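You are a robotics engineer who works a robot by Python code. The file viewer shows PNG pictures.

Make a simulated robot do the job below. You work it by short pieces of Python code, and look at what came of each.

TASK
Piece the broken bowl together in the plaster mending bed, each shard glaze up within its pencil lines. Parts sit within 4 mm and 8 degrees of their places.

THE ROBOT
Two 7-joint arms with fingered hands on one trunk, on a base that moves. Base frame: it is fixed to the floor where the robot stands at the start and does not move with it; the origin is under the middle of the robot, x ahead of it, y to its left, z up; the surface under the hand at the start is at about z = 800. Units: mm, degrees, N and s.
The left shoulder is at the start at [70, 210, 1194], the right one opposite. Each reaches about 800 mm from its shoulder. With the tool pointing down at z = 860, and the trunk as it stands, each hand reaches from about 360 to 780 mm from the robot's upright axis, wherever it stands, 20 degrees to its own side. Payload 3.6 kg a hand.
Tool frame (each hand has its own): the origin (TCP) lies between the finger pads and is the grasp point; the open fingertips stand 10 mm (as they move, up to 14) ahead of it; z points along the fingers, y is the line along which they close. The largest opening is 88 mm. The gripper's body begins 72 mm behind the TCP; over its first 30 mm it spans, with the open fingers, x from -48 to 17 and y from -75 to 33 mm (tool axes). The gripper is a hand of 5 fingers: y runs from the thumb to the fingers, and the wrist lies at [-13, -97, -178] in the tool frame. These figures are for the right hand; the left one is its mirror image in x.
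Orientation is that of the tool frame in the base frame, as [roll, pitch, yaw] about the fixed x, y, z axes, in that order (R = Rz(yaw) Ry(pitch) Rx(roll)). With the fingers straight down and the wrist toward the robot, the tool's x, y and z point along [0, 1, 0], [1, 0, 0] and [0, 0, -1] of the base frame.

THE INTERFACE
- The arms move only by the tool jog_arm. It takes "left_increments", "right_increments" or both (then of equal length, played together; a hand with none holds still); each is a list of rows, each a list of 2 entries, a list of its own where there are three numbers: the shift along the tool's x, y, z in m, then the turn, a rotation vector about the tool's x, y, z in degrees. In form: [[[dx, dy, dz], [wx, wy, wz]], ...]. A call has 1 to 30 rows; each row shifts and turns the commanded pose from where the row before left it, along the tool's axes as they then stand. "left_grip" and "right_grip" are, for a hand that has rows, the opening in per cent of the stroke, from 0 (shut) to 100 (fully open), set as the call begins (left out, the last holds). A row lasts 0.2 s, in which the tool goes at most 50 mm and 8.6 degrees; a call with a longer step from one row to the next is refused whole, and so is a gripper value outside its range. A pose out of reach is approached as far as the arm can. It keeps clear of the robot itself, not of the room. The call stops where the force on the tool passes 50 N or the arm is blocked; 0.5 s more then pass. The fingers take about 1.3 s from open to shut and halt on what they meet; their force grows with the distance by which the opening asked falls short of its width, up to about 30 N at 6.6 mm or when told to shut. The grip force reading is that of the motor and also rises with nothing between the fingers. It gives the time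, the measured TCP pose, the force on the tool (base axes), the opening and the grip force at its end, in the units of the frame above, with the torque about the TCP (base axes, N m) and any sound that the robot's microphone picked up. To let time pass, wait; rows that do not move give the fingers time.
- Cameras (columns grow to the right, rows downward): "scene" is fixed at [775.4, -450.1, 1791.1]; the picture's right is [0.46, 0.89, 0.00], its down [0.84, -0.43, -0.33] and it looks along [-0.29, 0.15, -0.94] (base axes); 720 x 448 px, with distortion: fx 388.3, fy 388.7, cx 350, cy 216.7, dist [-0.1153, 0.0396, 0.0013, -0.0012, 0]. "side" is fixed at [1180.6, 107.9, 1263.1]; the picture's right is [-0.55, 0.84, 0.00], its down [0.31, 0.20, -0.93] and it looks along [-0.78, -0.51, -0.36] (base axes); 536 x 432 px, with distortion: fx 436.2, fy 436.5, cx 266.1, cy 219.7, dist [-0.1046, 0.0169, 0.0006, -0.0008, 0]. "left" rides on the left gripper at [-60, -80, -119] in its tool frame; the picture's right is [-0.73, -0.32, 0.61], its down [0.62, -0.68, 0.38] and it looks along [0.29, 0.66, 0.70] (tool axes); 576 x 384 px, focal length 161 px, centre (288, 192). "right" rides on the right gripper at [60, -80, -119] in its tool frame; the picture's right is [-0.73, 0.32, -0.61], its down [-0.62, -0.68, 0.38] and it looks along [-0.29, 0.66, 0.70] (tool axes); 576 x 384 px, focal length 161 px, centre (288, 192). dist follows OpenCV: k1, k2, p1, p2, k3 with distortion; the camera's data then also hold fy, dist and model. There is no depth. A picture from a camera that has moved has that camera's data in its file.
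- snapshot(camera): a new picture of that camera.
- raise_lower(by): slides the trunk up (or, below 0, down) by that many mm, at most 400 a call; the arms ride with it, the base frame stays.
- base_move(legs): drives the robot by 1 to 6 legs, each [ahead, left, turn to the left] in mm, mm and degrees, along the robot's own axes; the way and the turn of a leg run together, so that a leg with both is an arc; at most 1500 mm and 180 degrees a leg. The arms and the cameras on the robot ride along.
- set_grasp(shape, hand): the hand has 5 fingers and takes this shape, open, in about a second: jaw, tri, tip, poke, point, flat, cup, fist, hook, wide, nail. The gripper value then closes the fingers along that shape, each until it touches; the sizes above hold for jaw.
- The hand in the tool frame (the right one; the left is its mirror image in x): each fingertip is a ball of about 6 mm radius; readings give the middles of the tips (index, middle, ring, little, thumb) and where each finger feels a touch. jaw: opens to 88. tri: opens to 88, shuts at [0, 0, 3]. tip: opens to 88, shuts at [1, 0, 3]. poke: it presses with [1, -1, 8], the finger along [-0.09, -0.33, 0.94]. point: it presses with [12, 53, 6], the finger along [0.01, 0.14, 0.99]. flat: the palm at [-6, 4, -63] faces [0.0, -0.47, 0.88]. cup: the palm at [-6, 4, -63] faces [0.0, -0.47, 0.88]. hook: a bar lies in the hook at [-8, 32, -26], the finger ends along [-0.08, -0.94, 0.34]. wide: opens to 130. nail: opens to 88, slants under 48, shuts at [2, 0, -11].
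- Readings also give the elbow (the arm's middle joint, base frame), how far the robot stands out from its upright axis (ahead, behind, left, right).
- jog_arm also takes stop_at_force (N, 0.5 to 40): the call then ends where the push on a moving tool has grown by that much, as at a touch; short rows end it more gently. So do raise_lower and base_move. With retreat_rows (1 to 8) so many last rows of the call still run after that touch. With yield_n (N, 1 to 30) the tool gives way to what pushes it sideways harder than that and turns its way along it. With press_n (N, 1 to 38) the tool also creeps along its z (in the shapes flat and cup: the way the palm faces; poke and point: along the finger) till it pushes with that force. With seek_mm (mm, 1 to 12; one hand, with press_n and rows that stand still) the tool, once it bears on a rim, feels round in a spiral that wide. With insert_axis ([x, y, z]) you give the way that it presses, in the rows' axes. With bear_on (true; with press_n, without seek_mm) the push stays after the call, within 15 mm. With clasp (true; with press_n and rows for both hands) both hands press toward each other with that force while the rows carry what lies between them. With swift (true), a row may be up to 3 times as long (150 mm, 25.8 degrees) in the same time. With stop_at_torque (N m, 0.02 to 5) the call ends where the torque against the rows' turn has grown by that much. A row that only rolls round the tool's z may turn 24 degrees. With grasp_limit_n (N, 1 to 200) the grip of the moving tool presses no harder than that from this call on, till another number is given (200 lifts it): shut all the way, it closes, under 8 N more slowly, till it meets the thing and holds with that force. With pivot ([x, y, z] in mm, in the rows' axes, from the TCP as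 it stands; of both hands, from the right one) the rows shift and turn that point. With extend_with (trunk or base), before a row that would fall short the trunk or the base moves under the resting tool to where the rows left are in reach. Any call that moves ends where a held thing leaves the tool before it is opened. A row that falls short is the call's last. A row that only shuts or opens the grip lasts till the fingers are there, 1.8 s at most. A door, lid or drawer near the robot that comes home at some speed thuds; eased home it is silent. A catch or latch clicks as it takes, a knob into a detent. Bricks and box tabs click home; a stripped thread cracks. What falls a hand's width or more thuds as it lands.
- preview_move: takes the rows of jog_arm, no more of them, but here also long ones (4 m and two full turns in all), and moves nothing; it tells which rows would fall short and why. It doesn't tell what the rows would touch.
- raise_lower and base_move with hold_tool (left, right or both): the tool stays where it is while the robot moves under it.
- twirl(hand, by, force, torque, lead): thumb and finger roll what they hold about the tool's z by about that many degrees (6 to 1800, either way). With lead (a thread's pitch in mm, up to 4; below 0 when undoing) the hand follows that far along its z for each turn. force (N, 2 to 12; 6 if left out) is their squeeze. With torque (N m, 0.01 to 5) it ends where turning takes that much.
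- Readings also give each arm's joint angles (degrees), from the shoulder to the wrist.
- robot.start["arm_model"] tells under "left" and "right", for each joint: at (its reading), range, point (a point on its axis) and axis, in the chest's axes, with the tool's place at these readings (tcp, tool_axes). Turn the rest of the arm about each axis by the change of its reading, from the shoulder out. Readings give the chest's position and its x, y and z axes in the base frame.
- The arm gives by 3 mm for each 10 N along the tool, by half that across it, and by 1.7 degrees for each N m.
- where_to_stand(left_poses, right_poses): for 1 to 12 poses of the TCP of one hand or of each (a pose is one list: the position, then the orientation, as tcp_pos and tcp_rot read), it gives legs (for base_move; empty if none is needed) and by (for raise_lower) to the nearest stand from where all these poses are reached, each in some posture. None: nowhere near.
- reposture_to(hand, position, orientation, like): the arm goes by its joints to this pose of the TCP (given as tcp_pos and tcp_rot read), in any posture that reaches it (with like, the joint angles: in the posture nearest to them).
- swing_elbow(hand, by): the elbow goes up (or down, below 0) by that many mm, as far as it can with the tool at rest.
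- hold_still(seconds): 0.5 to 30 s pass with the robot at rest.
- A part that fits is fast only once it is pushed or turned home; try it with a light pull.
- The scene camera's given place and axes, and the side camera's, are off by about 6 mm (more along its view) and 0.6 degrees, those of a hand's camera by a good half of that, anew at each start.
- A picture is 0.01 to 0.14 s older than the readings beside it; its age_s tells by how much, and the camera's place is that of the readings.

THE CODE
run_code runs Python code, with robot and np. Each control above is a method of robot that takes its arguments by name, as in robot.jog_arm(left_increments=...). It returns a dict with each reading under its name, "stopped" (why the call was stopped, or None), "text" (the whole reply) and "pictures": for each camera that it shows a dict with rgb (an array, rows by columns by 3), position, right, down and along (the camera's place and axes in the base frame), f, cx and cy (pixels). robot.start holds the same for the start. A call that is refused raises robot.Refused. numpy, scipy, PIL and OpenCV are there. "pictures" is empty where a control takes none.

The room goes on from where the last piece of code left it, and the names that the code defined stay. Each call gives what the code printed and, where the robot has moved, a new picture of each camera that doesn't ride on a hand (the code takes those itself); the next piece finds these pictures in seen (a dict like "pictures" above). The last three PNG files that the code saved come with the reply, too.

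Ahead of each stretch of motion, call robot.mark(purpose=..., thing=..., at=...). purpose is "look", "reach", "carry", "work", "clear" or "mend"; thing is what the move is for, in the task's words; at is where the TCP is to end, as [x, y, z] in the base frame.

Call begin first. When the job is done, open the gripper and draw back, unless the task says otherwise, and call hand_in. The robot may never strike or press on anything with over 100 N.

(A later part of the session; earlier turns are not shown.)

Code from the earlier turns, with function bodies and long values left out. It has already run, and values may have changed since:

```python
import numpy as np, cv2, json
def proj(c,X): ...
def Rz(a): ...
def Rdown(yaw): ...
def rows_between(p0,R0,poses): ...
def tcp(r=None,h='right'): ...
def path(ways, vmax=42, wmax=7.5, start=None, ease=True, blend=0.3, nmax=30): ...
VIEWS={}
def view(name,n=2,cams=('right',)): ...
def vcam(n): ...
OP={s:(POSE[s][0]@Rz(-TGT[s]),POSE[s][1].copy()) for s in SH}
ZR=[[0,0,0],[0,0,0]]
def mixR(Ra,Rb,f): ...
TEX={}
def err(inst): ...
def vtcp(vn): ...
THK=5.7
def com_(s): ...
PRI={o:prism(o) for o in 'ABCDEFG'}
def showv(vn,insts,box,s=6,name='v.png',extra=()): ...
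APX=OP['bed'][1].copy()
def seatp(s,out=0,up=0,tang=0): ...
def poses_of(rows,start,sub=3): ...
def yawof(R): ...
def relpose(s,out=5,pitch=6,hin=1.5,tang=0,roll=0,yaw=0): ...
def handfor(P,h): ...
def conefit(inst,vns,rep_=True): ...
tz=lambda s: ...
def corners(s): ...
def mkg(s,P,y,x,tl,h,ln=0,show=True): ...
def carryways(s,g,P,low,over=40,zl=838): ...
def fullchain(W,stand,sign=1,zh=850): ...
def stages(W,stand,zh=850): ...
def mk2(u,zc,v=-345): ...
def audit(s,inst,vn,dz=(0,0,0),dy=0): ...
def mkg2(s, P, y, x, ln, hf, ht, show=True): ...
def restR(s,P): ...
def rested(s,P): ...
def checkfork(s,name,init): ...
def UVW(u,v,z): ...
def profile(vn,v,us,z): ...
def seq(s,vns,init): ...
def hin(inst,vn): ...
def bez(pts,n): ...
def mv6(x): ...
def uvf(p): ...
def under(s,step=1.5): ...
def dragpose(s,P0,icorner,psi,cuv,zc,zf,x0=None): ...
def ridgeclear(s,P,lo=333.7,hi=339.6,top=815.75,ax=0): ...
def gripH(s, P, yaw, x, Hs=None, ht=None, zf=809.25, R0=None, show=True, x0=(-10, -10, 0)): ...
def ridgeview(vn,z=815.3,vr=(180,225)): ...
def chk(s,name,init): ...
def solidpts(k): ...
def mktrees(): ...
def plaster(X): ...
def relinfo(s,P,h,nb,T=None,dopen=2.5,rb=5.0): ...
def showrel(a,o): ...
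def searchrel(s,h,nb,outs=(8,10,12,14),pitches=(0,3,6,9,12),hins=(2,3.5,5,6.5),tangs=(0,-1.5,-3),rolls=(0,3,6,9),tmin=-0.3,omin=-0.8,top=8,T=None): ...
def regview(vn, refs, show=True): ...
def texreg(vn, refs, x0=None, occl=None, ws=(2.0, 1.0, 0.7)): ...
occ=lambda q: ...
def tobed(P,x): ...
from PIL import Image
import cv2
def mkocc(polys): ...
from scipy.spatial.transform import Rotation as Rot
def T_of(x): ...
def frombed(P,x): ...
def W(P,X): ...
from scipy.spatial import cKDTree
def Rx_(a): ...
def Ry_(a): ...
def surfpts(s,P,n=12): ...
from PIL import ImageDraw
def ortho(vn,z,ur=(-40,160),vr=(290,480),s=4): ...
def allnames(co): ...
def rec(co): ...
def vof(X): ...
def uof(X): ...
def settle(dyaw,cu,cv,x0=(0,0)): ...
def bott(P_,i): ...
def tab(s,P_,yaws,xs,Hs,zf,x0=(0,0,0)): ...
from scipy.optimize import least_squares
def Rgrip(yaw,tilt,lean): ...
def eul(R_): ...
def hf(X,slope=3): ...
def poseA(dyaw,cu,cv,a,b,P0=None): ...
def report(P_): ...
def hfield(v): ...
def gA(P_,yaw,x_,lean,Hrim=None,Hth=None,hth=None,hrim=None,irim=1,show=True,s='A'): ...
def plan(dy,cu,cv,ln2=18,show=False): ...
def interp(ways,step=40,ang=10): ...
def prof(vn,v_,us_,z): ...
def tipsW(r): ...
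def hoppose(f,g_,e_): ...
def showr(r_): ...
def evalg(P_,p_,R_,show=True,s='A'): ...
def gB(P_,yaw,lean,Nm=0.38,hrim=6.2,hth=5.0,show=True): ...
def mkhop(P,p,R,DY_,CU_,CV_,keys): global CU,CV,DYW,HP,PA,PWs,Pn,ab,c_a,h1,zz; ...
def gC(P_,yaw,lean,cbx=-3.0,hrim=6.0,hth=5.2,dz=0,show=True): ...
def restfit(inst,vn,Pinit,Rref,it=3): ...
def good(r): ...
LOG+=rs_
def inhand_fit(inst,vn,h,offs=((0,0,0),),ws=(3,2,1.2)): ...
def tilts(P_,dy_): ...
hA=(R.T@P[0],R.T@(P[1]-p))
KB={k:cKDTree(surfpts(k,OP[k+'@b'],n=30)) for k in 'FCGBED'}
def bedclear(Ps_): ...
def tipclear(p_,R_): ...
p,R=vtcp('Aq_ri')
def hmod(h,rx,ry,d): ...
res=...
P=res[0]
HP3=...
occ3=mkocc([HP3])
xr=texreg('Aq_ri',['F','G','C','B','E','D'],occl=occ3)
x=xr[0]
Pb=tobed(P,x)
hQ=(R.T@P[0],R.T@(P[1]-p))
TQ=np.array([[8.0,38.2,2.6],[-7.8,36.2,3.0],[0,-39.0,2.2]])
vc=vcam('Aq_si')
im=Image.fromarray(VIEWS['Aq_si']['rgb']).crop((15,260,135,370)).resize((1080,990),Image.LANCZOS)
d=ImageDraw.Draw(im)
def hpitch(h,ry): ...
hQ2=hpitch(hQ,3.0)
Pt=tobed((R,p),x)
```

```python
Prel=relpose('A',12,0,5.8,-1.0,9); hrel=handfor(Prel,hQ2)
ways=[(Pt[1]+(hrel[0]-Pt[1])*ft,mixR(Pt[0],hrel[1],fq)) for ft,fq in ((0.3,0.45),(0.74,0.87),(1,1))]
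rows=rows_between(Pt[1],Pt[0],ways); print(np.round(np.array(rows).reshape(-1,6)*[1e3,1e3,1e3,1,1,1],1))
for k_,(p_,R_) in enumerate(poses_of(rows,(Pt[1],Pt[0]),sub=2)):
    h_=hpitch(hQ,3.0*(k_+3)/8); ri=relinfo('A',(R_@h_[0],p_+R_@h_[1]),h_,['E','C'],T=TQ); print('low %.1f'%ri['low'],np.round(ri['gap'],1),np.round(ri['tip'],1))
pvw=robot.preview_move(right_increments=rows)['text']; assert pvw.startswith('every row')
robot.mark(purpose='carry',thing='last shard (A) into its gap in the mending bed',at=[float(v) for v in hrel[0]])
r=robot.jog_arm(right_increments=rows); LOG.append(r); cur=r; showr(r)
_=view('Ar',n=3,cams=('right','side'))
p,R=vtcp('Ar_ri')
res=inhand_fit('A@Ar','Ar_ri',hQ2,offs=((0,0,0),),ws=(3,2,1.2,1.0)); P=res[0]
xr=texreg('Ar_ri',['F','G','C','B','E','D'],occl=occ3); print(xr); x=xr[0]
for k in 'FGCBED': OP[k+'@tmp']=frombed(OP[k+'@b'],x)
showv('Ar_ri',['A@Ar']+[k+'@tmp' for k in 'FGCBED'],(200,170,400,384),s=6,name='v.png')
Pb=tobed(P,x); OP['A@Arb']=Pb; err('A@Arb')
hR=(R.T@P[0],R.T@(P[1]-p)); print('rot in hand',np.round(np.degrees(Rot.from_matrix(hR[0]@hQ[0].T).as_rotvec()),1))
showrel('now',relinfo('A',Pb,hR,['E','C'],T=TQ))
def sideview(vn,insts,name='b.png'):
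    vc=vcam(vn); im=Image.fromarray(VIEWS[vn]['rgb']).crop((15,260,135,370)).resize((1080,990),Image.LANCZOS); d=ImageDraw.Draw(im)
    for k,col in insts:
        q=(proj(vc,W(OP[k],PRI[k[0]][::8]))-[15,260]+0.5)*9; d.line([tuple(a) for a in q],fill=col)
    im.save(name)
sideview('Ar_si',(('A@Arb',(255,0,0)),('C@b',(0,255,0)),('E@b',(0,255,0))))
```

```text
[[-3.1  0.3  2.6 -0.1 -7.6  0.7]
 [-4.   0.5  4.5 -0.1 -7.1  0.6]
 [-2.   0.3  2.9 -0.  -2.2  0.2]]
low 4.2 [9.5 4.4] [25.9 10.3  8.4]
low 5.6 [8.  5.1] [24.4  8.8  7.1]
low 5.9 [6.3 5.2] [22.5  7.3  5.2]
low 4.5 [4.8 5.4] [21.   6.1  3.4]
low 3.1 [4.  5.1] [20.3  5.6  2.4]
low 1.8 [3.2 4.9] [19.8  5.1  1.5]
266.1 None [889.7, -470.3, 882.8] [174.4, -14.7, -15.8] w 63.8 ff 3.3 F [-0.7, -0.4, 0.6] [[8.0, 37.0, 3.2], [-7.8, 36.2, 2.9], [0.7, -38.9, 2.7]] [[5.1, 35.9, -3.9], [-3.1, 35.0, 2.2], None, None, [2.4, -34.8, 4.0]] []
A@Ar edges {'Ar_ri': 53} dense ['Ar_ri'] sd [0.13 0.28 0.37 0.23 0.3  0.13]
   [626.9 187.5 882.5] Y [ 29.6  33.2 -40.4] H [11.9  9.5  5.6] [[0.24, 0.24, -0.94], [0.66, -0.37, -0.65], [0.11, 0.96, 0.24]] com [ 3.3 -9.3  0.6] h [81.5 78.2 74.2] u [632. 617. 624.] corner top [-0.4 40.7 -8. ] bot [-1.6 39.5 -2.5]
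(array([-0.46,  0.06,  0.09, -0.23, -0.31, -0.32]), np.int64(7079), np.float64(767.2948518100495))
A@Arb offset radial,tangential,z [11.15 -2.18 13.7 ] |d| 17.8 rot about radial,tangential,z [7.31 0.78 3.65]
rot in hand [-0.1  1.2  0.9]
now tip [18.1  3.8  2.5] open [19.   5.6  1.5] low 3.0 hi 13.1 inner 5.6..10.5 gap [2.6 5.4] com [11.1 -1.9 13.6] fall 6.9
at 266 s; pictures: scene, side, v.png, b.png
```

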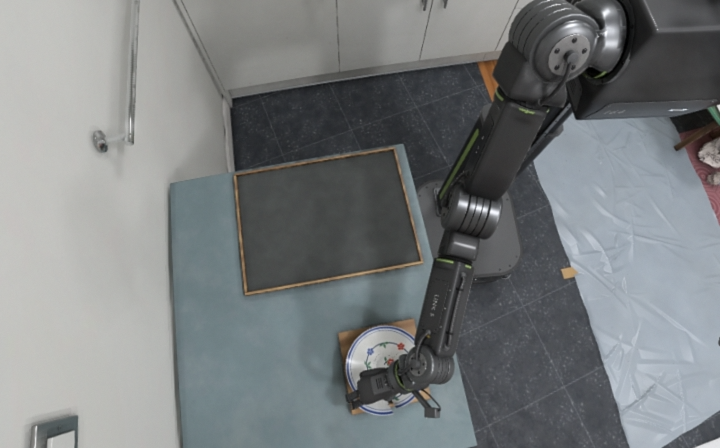

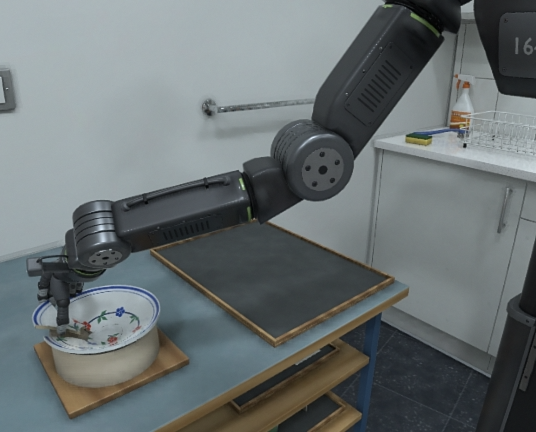

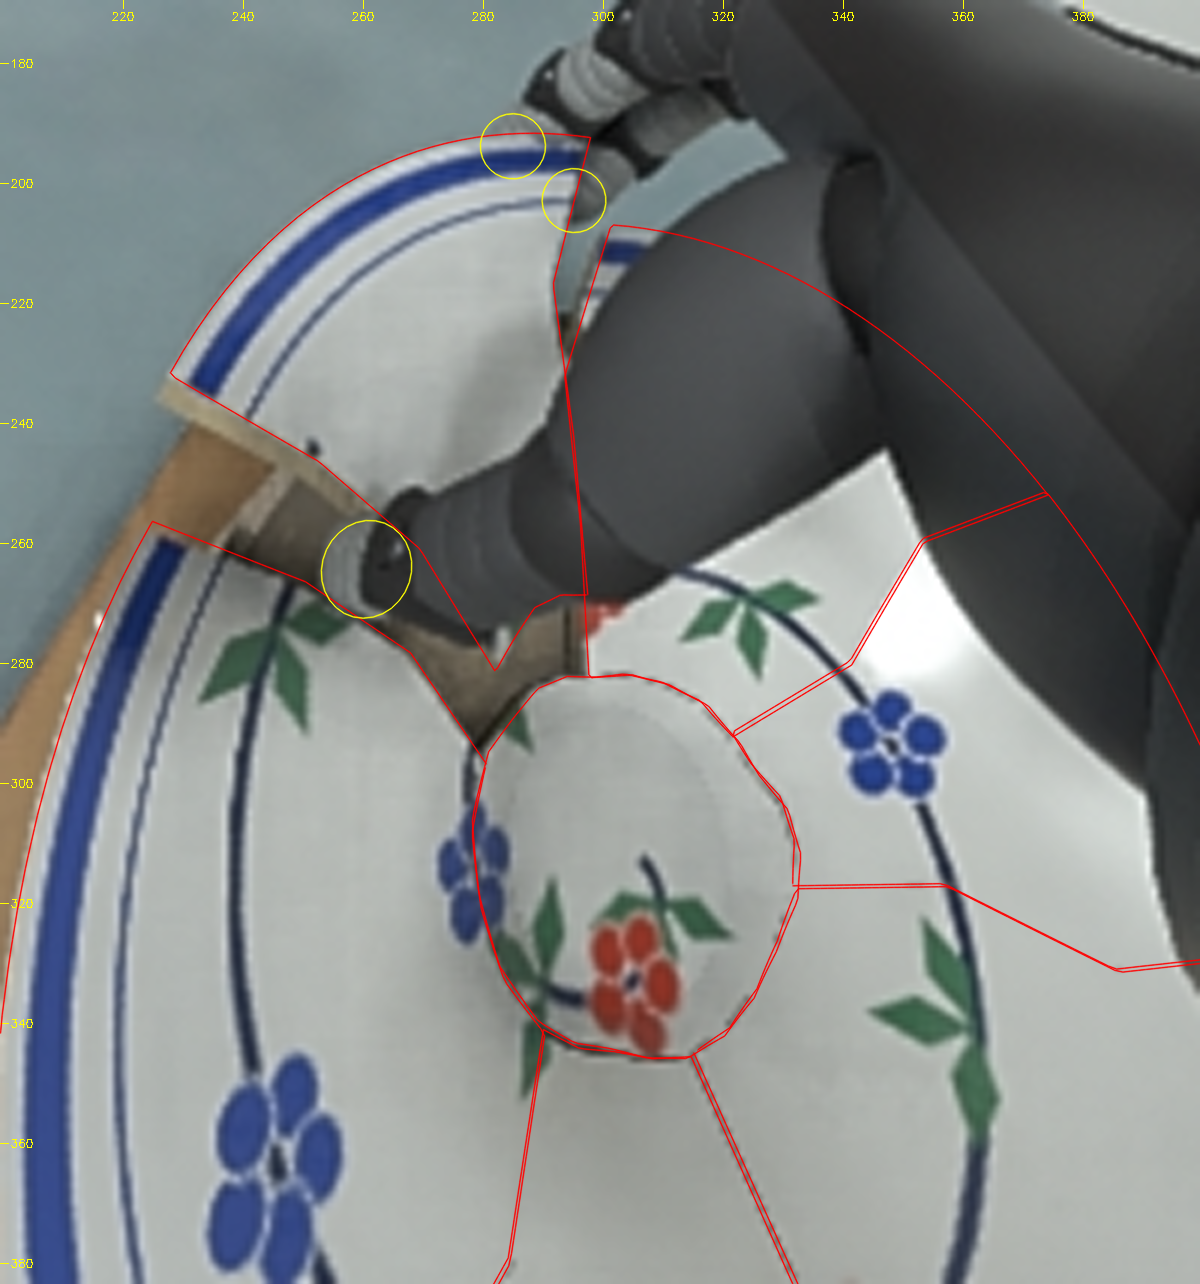

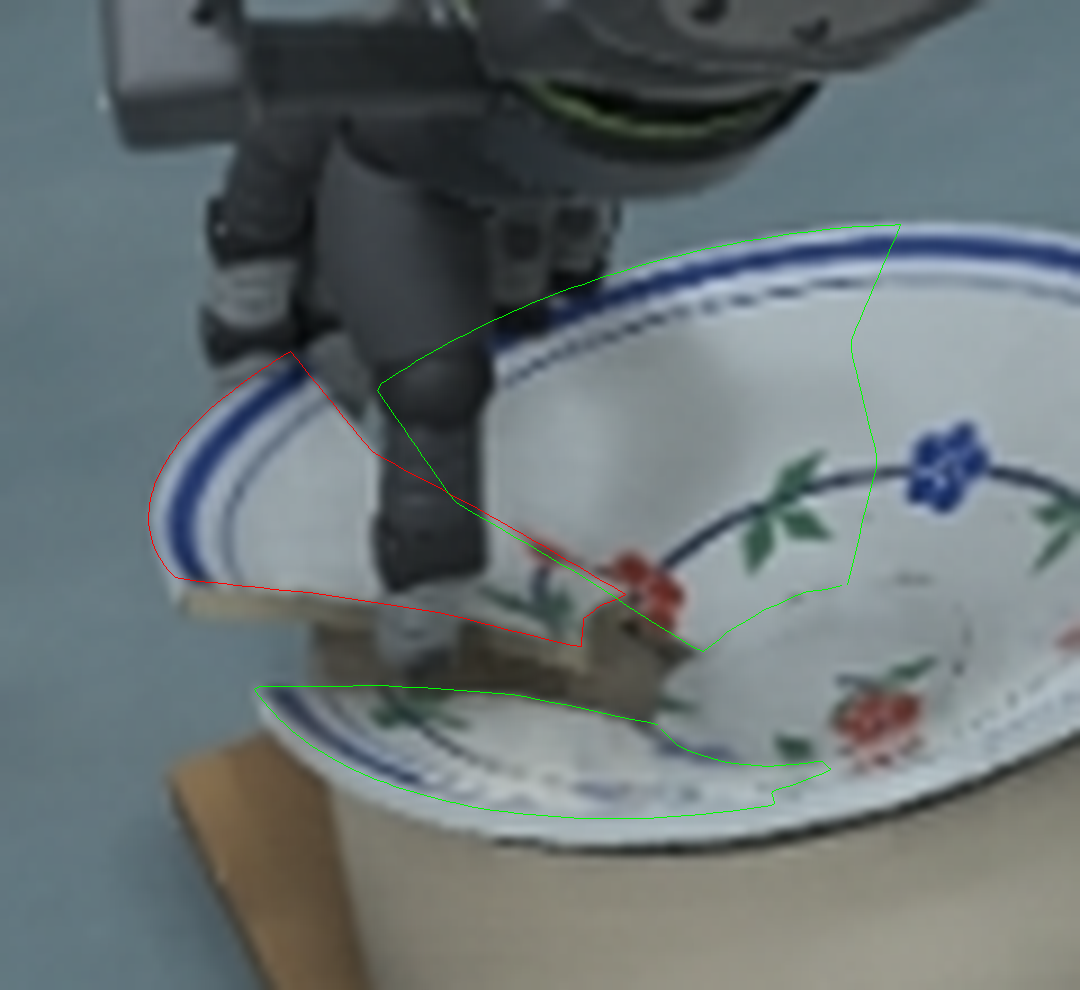

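```python
p0,R0=tcp()
robot.mark(purpose='clear',thing='last shard (A)',at=[float(v) for v in p0+R0[:,1]*1.6])
r=robot.jog_arm(right_increments=[[[0,0.001,0],[0,0,0]],[[0,0.0006,0],[0,0,0]],ZR,ZR,ZR],right_grip=84); LOG.append(r); cur=r; showr(r)
_=view('As',n=3,cams=('right','side'))
Image.fromarray(VIEWS['As_ri']['rgb']).crop((190,165,400,384)).resize((1050,1095),Image.LANCZOS).save('a.png')
OP['A@seat']=seatp('A')
sideview('As_si',(('A@seat',(255,0,0)),))
```

```text
267.9 None [889.0, -471.3, 883.7] [174.4, -14.7, -15.8] w 74.3 ff 0.1 F [1.0, 0.1, 0.0] [[8.0, 43.0, 3.2], [-8.0, 43.3, 2.9], [0.2, -44.5, 3.2]] None []
at 268 s; pictures: scene, side, a.png, b.png
```

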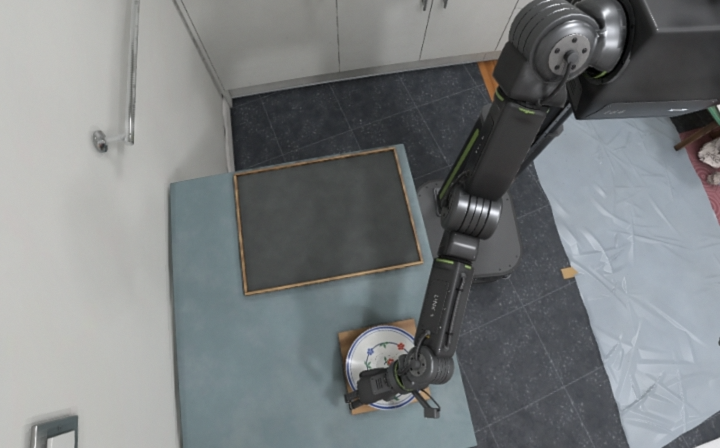

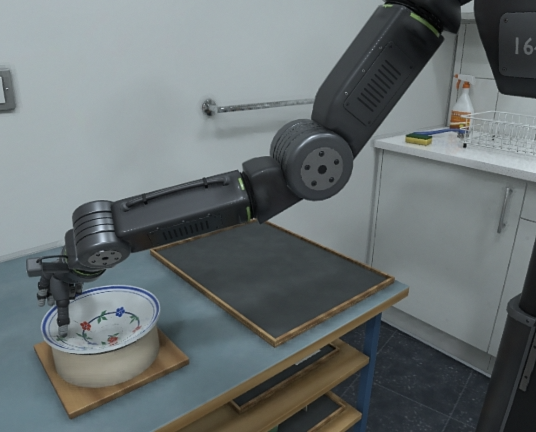

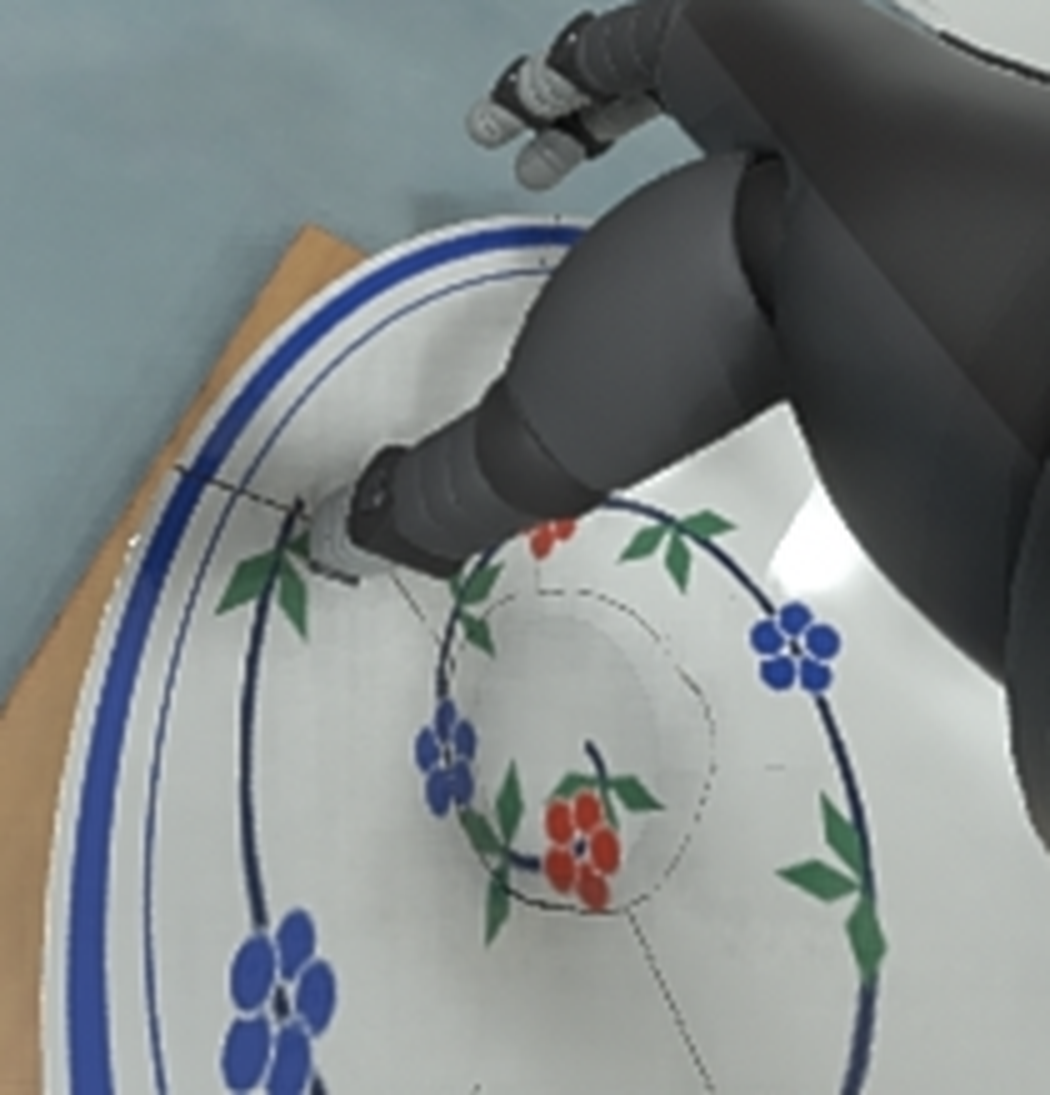

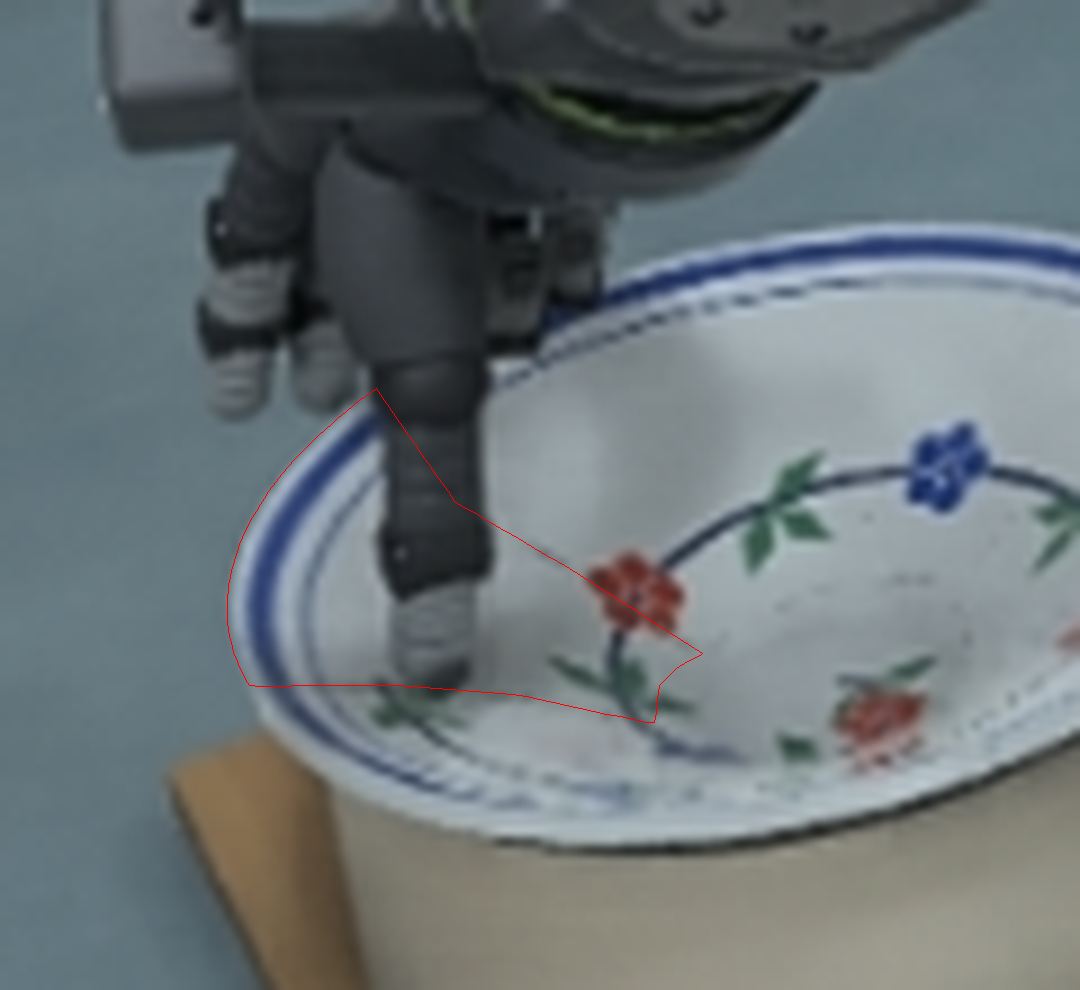

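```python
c0=tcp()
Rend=Rdown(yawof(c0[1]))
ways=[(c0[0]+[0,0,30],c0[1]),(c0[0]+[-25,45,110],mixR(c0[1],Rend,0.5)),(np.array([790.,-255,1070]),Rend)]
rows=path(ways,vmax=42,wmax=6,start=c0); print(len(rows),np.round(np.array(rows[:3]).reshape(-1,6)*[1e3,1e3,1e3,1,1,1],1))
TO=np.array([[7.7,49,2.5],[-7.7,49,3],[0,-50,1.5]]); KB['A']=cKDTree(surfpts('A',seatp('A'),n=30))
print([round(min(KB[k].query(TO@R_.T+p_)[0].min() for k in KB)-6,1) for p_,R_ in poses_of(rows,c0,sub=2)][:10])
pvw=robot.preview_move(right_increments=rows)['text']; print(pvw[:40]); assert pvw.startswith('every row')
robot.mark(purpose='clear',thing='the mended bowl',at=[790,-255,1070])
r=robot.jog_arm(right_increments=rows,right_grip=100); LOG.append(r); cur=r; showr(r)
_=view('Z',n=4,cams=('right','side','scene','left'))
Image.fromarray(VIEWS['Z_sc']['rgb']).crop((330,310,450,425)).resize((960,920),Image.LANCZOS).save('a.png')
Image.fromarray(VIEWS['Z_si']['rgb']).crop((25,265,195,420)).resize((1020,930),Image.LANCZOS).save('b.png')
Image.fromarray(VIEWS['Z_ri']['rgb']).resize((1152,768),Image.LANCZOS).save('c.png')
```

```text
9 [[  4.5   1.3 -19.7   0.   -0.1   0. ]
 [ -2.   -7.8 -39.3   0.9  -2.3   0.1]
 [ -8.  -12.5 -37.7   1.1  -3.1   0.1]]
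[np.float64(10.7), np.float64(19.1), np.float64(30.9), np.float64(47.6), np.float64(64.6), np.float64(82.7), np.float64(98.6), np.float64(110.5), np.float64(115.0), np.float64(121.1)]
right hand would fall short: row 8, 9 (r
Traceback (most recent call last):
  File "code349", line 7, in <module>
    pvw=robot.preview_move(right_increments=rows)['text']; print(pvw[:40]); assert pvw.startswith('every row')
                                                                                   ~~~~~~~~~~~~~~^^^^^^^^^^^^^
AssertionError
at 268 s; pictures: scene, side
```

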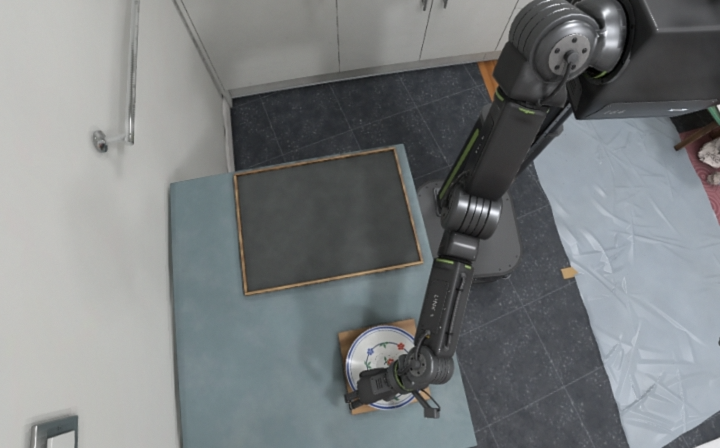

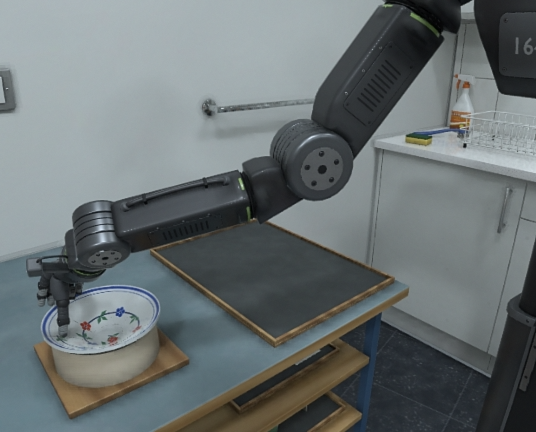

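```python
c0=tcp(); chosen=None
for endp,Rend in ((np.array([815.,-280,1030]),c0[1]),(np.array([830.,-300,1020]),c0[1]),(np.array([740.,-330,1010]),c0[1]),(np.array([850.,-340,1020]),c0[1])):
    ways=[(c0[0]+[0,0,28],c0[1]),(c0[0]+(endp-c0[0])*[0.25,0.25,0.65],c0[1]),(endp,Rend)]
    rows=path(ways,vmax=38,wmax=6,start=c0)
    pvw=robot.preview_move(right_increments=rows)['text']; print(endp,len(rows),pvw[:120].replace('\n',' '))
    if pvw.startswith('every row'): chosen=(endp,rows); break
assert chosen
print([round(float(min(KB[k].query(TO@R_.T+p_)[0].min() for k in KB)-6),1) for p_,R_ in poses_of(rows,c0,sub=2)])
robot.mark(purpose='clear',thing='the mended bowl',at=[float(v) for v in endp])
r=robot.jog_arm(right_increments=rows,right_grip=100); LOG.append(r); cur=r; showr(r)
_=view('Z',n=4,cams=('right','side','scene','left'))
Image.fromarray(VIEWS['Z_sc']['rgb']).crop((330,310,450,425)).resize((960,920),Image.LANCZOS).save('a.png')
Image.fromarray(VIEWS['Z_si']['rgb']).crop((25,265,195,420)).resize((1020,930),Image.LANCZOS).save('b.png')
Image.fromarray(VIEWS['Z_ri']['rgb']).resize((1152,768),Image.LANCZOS).save('c.png')
```

```text
[ 815. -280. 1030.] 9 right hand would fall short: row 8, 9 (row 8: the arm would meet the robot's body; short by 23.0 mm and 0.0 degrees; the
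[ 830. -300. 1020.] 8 right hand would fall short: row 8 (row 8: the arm would meet the robot's body; short by 15.0 mm and 0.0 degrees; the la
[ 740. -330. 1010.] 8 every row is in reach right fingertips at the last pose, as now bent (base frame): [[735.0, -374.0, 1013.0], [720.0, -36
[10.1, 18.0, 26.8, 40.7, 54.0, 68.3, 77.3, 85.6, 87.6, 87.9, 91.0, 97.1, 105.7, 115.1, 119.4, 124.1]
270.1 None [740.4, -330.3, 1011.1] [174.4, -14.8, -15.8] w 84.9 ff 0.0 F [0.1, -0.7, -0.1] [[8.2, 46.0, 3.3], [-7.9, 50.4, 3.8], [-0.6, -49.6, 1.0]] None []
at 270 s; pictures: scene, side, a.png, b.png, c.png
```

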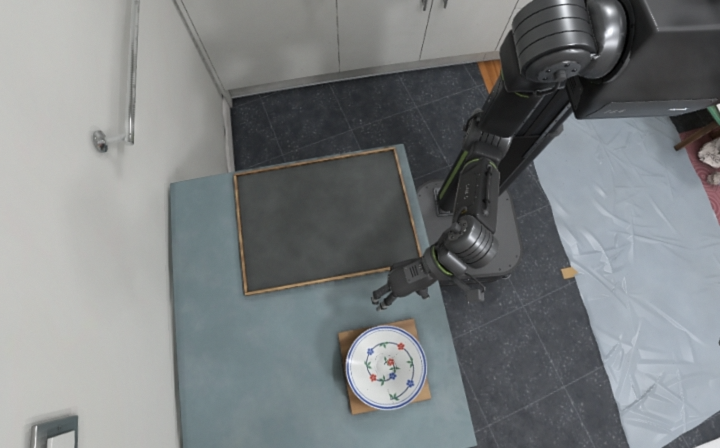

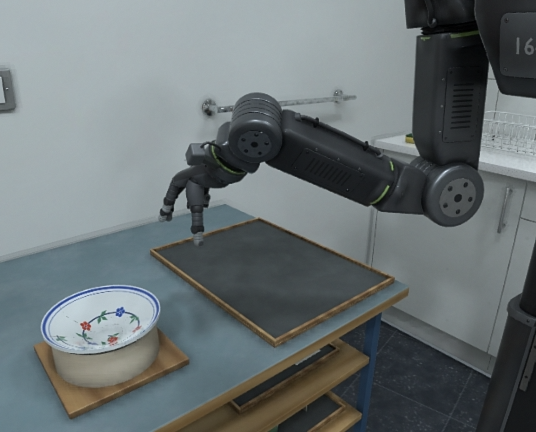

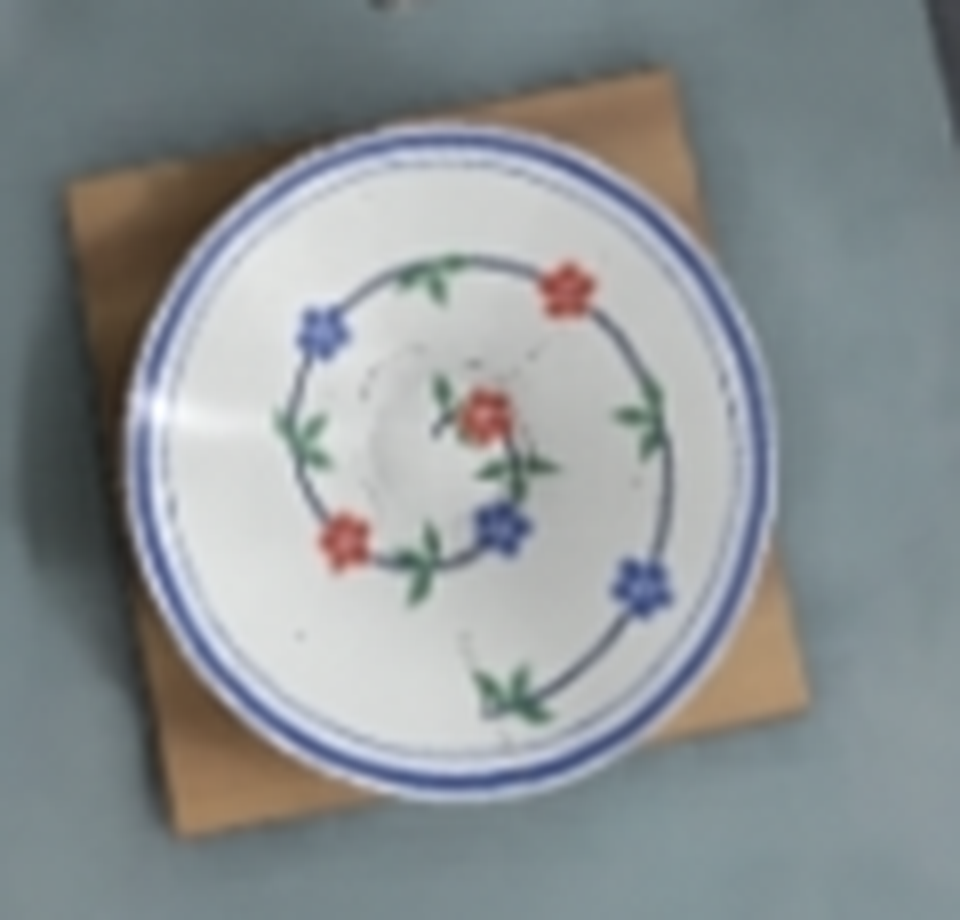

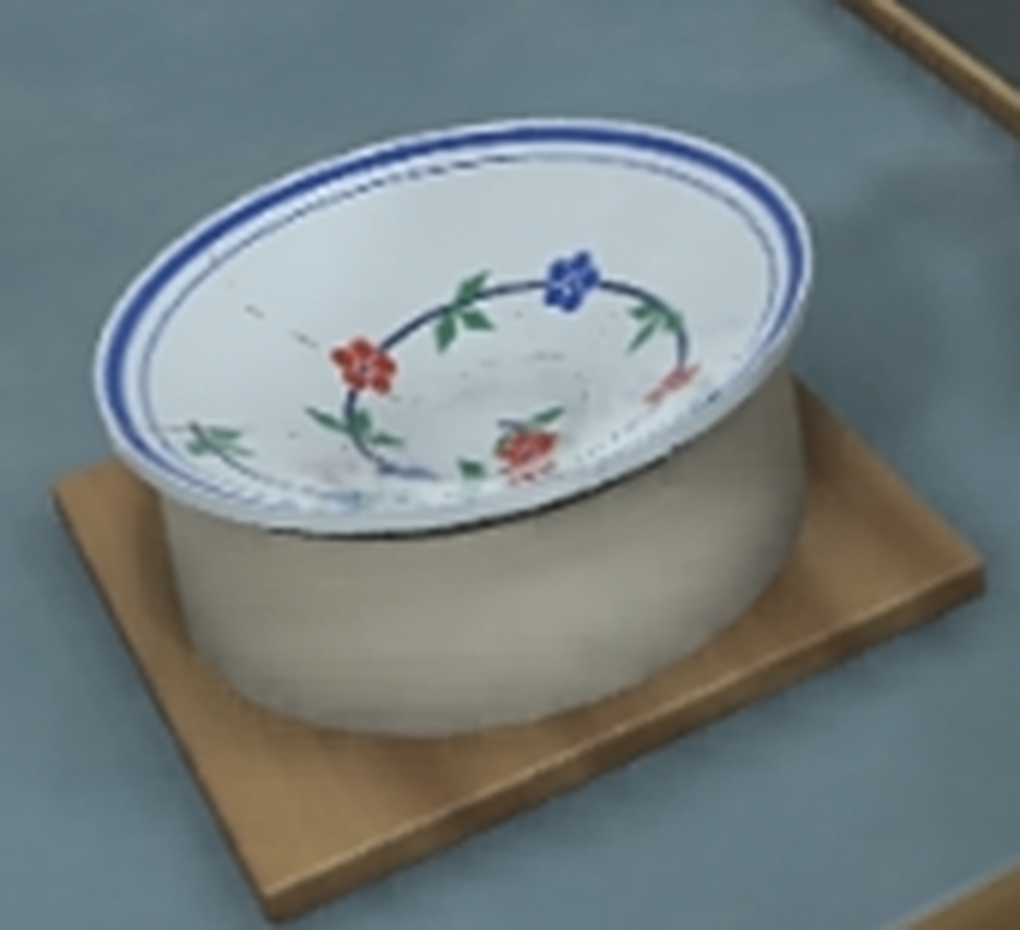

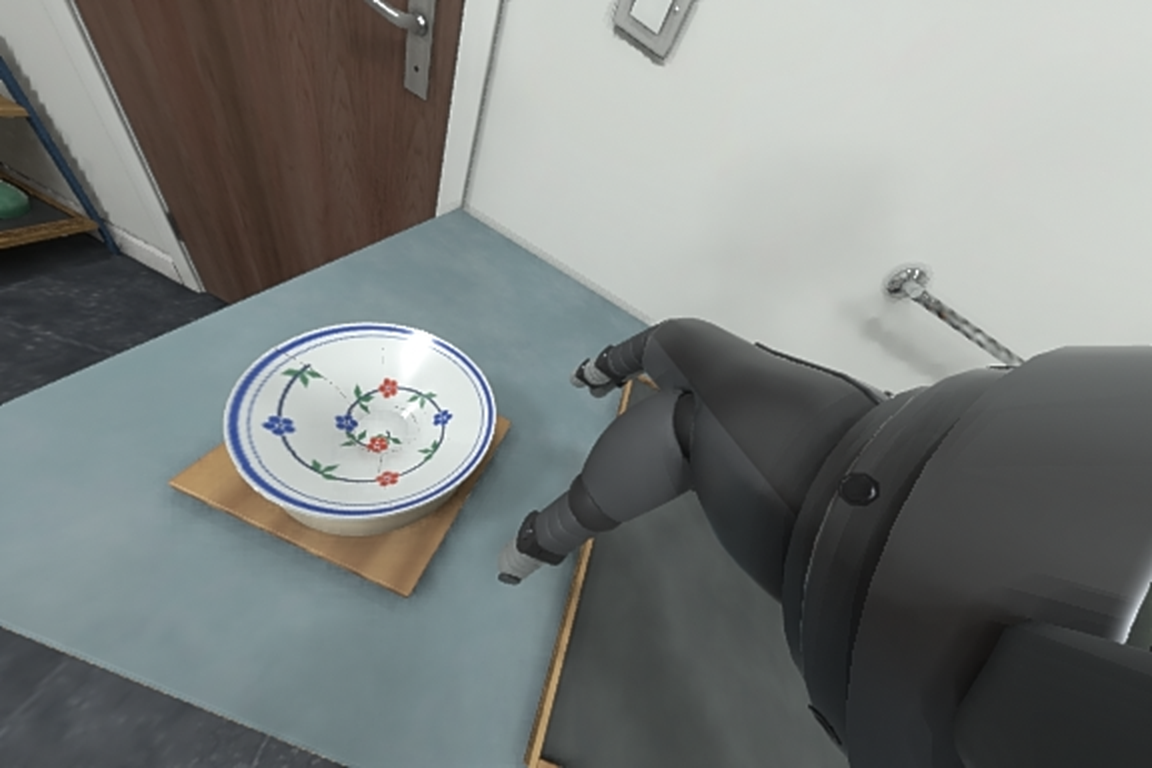

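```python
OP['A@b']=seatp('A')
OLD={k:OP[k+'@b'] for k in 'GFBCEDA'}
for k in 'FBCEDA': OP[k+'@b']=seatp(k)
none=lambda q: np.zeros(len(q),bool)
for vn in ('Z_sc','Z_si','Z_ri'):
    xr=texreg(vn,list('GFBCEDA'),occl=none); print(vn,'whole bowl offset xyz, rot xyz',np.round(xr[0],2))
for k in 'FBCEDA':
    try:
        OP[k+'@z']=seatp(k); out=conefit(k+'@z',['Z_sc','Z_si','Z_ri'])
    except Exception as e: print(k,'conefit',e)
def ov(vn,box,s,P_of):
    vc=vcam(vn); im=Image.fromarray(VIEWS[vn]['rgb']).crop(box).resize(((box[2]-box[0])*s,(box[3]-box[1])*s),Image.LANCZOS); raw=np.array(im); d=ImageDraw.Draw(im)
    for k in 'GFBCEDA':
        q=(proj(vc,P_of(k))-box[:2]+0.5)*s
        for a in q: d.ellipse([a[0]-1,a[1]-1,a[0]+1,a[1]+1],fill=(255,0,0))
    return np.array(im)
top=lambda k: W(OP[k+'@b'],PRI[k][::14])
bot=lambda k: (lambda X: X[np.hypot(X[:,0]-APX[0],X[:,1]-APX[1])<79])(W(OP[k+'@b'],PRI[k][::14]-[0,0,THK]))
Image.fromarray(np.hstack([ov('S0',(335,315,440,420),7,bot),ov('Z_sc',(335,315,440,420),7,top)])).save('a.png')
Image.fromarray(np.hstack([ov('D0',(35,275,170,375),6,bot),ov('Z_si',(35,275,170,375),6,top)])).save('b.png')
Image.fromarray(ov('Z_ri',(105,150,260,275),8,top)).save('c.png')
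```

```text
Z_sc whole bowl offset xyz, rot xyz [ 0.45  0.38 -7.99 -1.    0.46  0.26]
Z_si whole bowl offset xyz, rot xyz [-2.16 -3.01 -2.27 -0.13  0.11 -0.05]
Z_ri whole bowl offset xyz, rot xyz [ 0.55 -0.6  -1.93  0.01  0.31  0.14]
F@z on cone: out -0.0 azimuth -0.0 yaw 0.0 rms px 0.00
B@z on cone: out 0.0 azimuth 0.0 yaw 0.0 rms px 0.00
C@z on cone: out -0.0 azimuth 0.0 yaw -0.0 rms px 0.00
E@z on cone: out 0.0 azimuth -0.0 yaw 0.0 rms px 0.00
D@z on cone: out -0.0 azimuth 0.0 yaw -0.0 rms px 0.00
A@z on cone: out -0.0 azimuth -0.0 yaw 0.0 rms px 0.00
at 270 s; pictures: a.png, b.png, c.png
```

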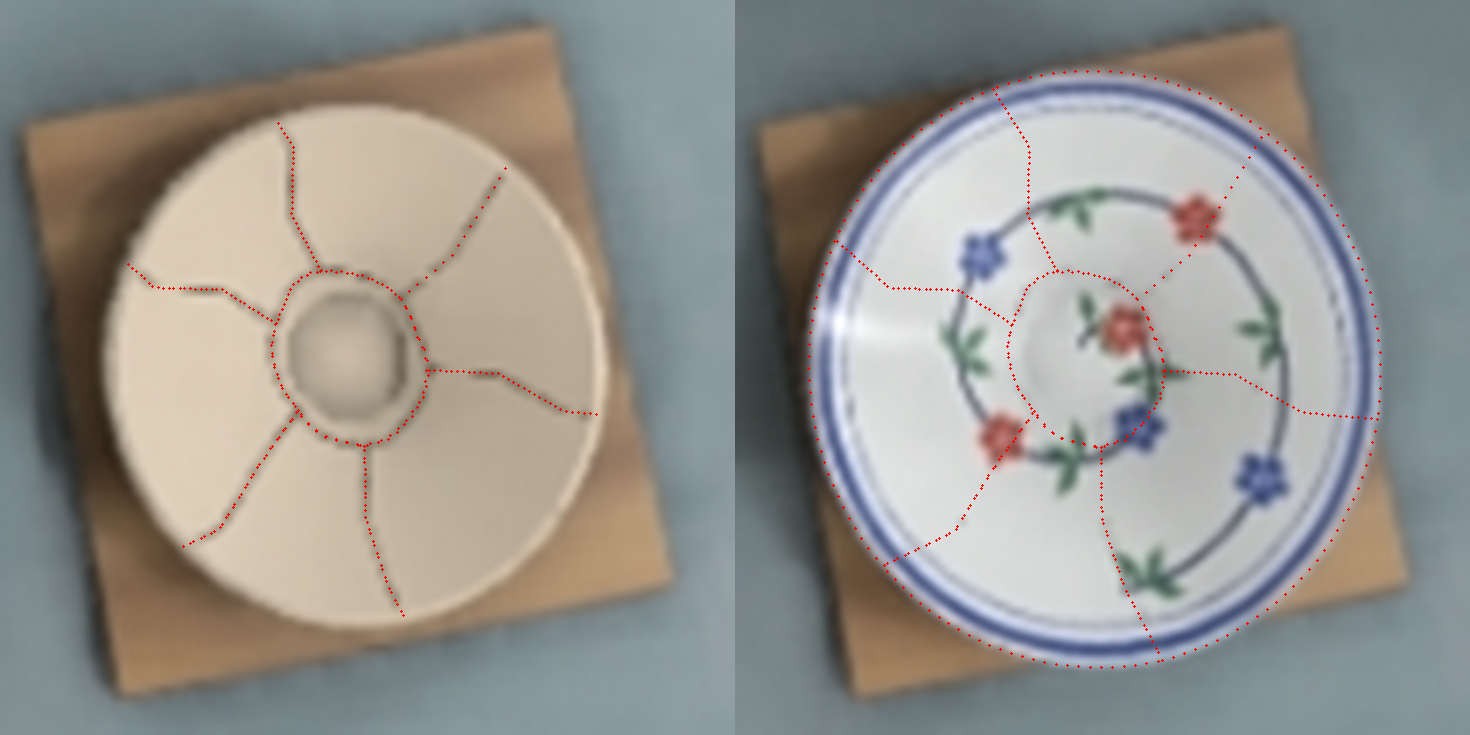

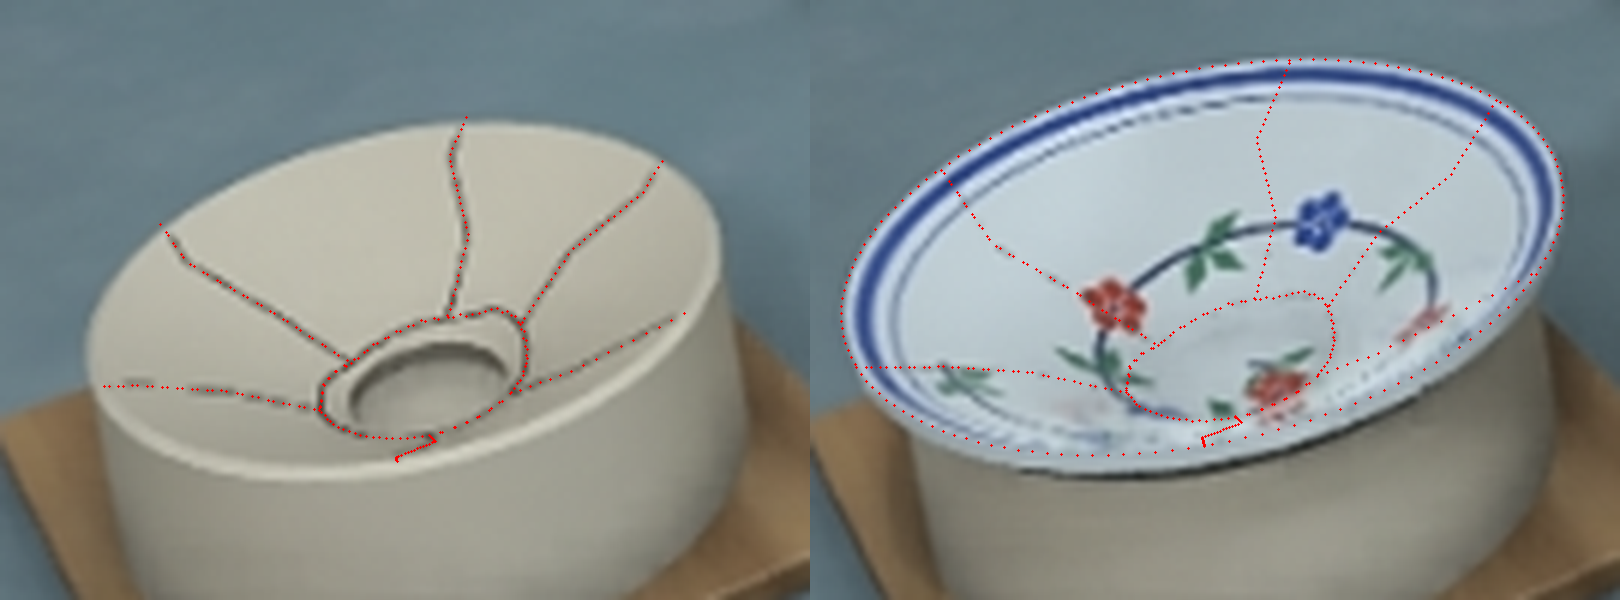

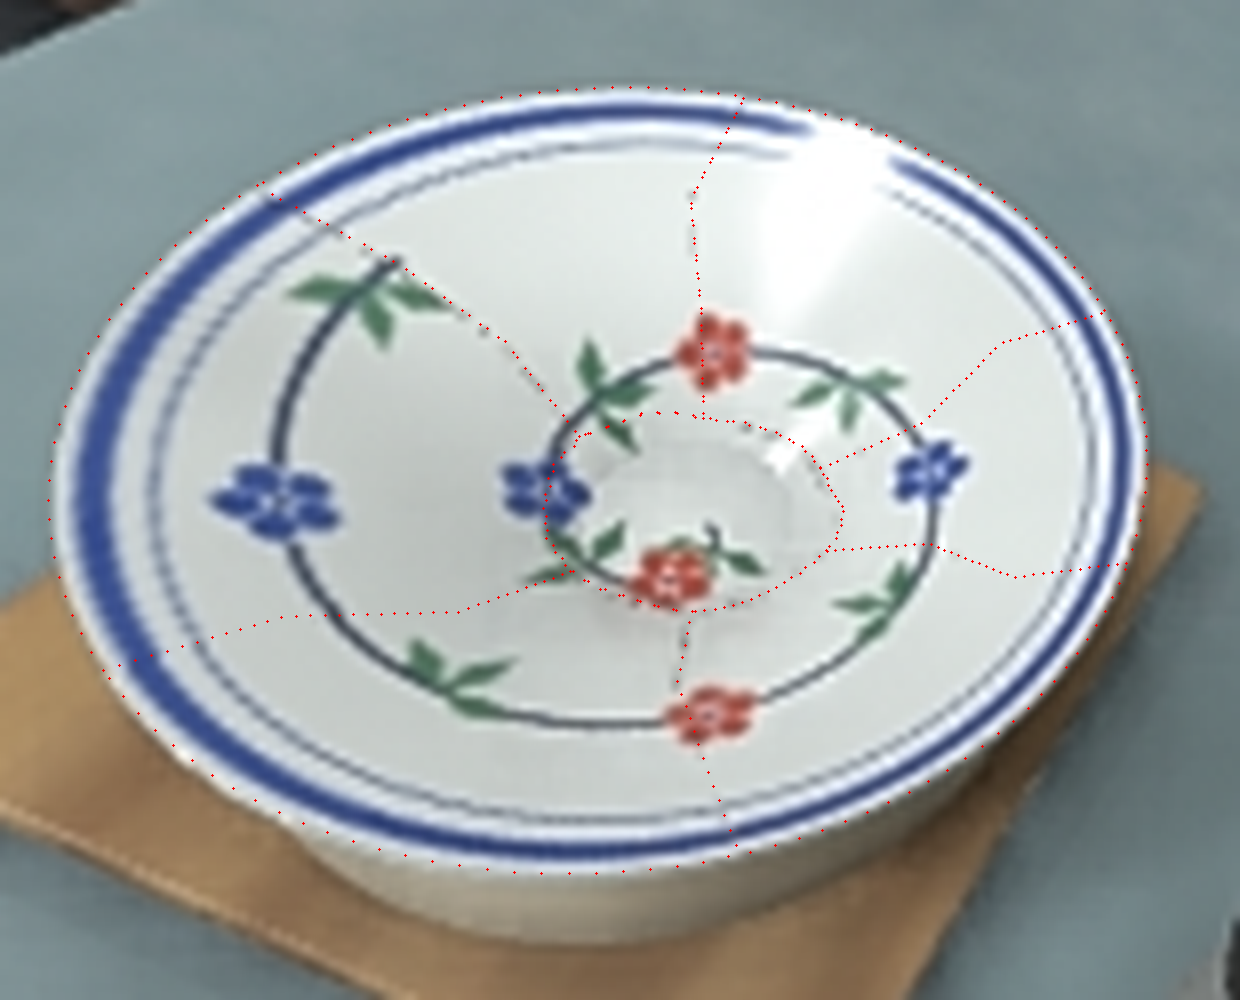

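```python
from scipy.ndimage import map_coordinates
def pieceerr(vn,k,x):
    t=TEX[k]; col=cv2.GaussianBlur(t['f'].astype(np.float32),(0,0),2.2)[t['sel']]; col=col.reshape(len(t['P']),-1)
    img=cv2.GaussianBlur(VIEWS[vn]['f32'].astype(np.float32),(0,0),0.7); vc=vcam(vn); cm_=com_[k] if isinstance(com_,dict) else com_(k)
    def pose(y):
        P0=seatp(k,y[0],0,0) if k!='G' else (np.eye(3),APX+[y[0],y[2],0]); Rr=Rz(y[1])
        return (Rr@P0[0],APX+Rr@(P0[1]-APX)) if k!='G' else (Rr,P0[1])
    def res(y):
        q=proj(vc,W(frombed(pose(y),x),t['P'])); v=np.stack([map_coordinates(img[...,c],[q[:,1],q[:,0]],order=1) for c in range(3)],1)
        if col.shape[1]!=3: v=v.mean(1,keepdims=True)
        A_=np.c_[col,np.ones(len(col))]; e=v-A_@np.linalg.lstsq(A_,v,rcond=None)[0]; return e.ravel()
    n=3 if k=='G' else 2
    o=least_squares(res,np.full(n,0.05),jac=lambda y:np.array([(res(y+e*0.2)-res(y-e*0.2))/0.4 for e in np.eye(n)]).T,loss='soft_l1',f_scale=15,max_nfev=25)
    Pk=pose(o.x); d=np.linalg.norm(W(Pk,cm_)-(APX+cm_)); return o.x,d
for vn in ('Z_ri','Z_sc'):
    x=texreg(vn,list('GFBCEDA'),occl=none)[0]
    print(vn,'  '.join('%s %.1f mm %.1f deg'%(k,d,y[1]) for k in 'GFBCEDA' for y,d in [pieceerr(vn,k,x)]))
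Image.fromarray(np.vstack([VIEWS['S0']['rgb'][120:448,140:500],VIEWS['Z_sc']['rgb'][120:448,140:500]])).resize((720,1312),Image.LANCZOS).save('a.png')
```

```text
Z_ri G 2.8 mm -0.9 deg  F 5.7 mm -0.4 deg  B 5.7 mm -0.3 deg  C 5.7 mm 0.1 deg  E 5.8 mm -0.4 deg  D 5.7 mm -0.2 deg  A 5.7 mm -0.0 deg
Z_sc G 1.1 mm -0.9 deg  F 5.9 mm -0.8 deg  B 5.8 mm 0.1 deg  C 6.0 mm 0.0 deg  E 6.3 mm 0.5 deg  D 6.0 mm -0.6 deg  A 6.0 mm -0.5 deg
at 270 s; pictures: a.png
```

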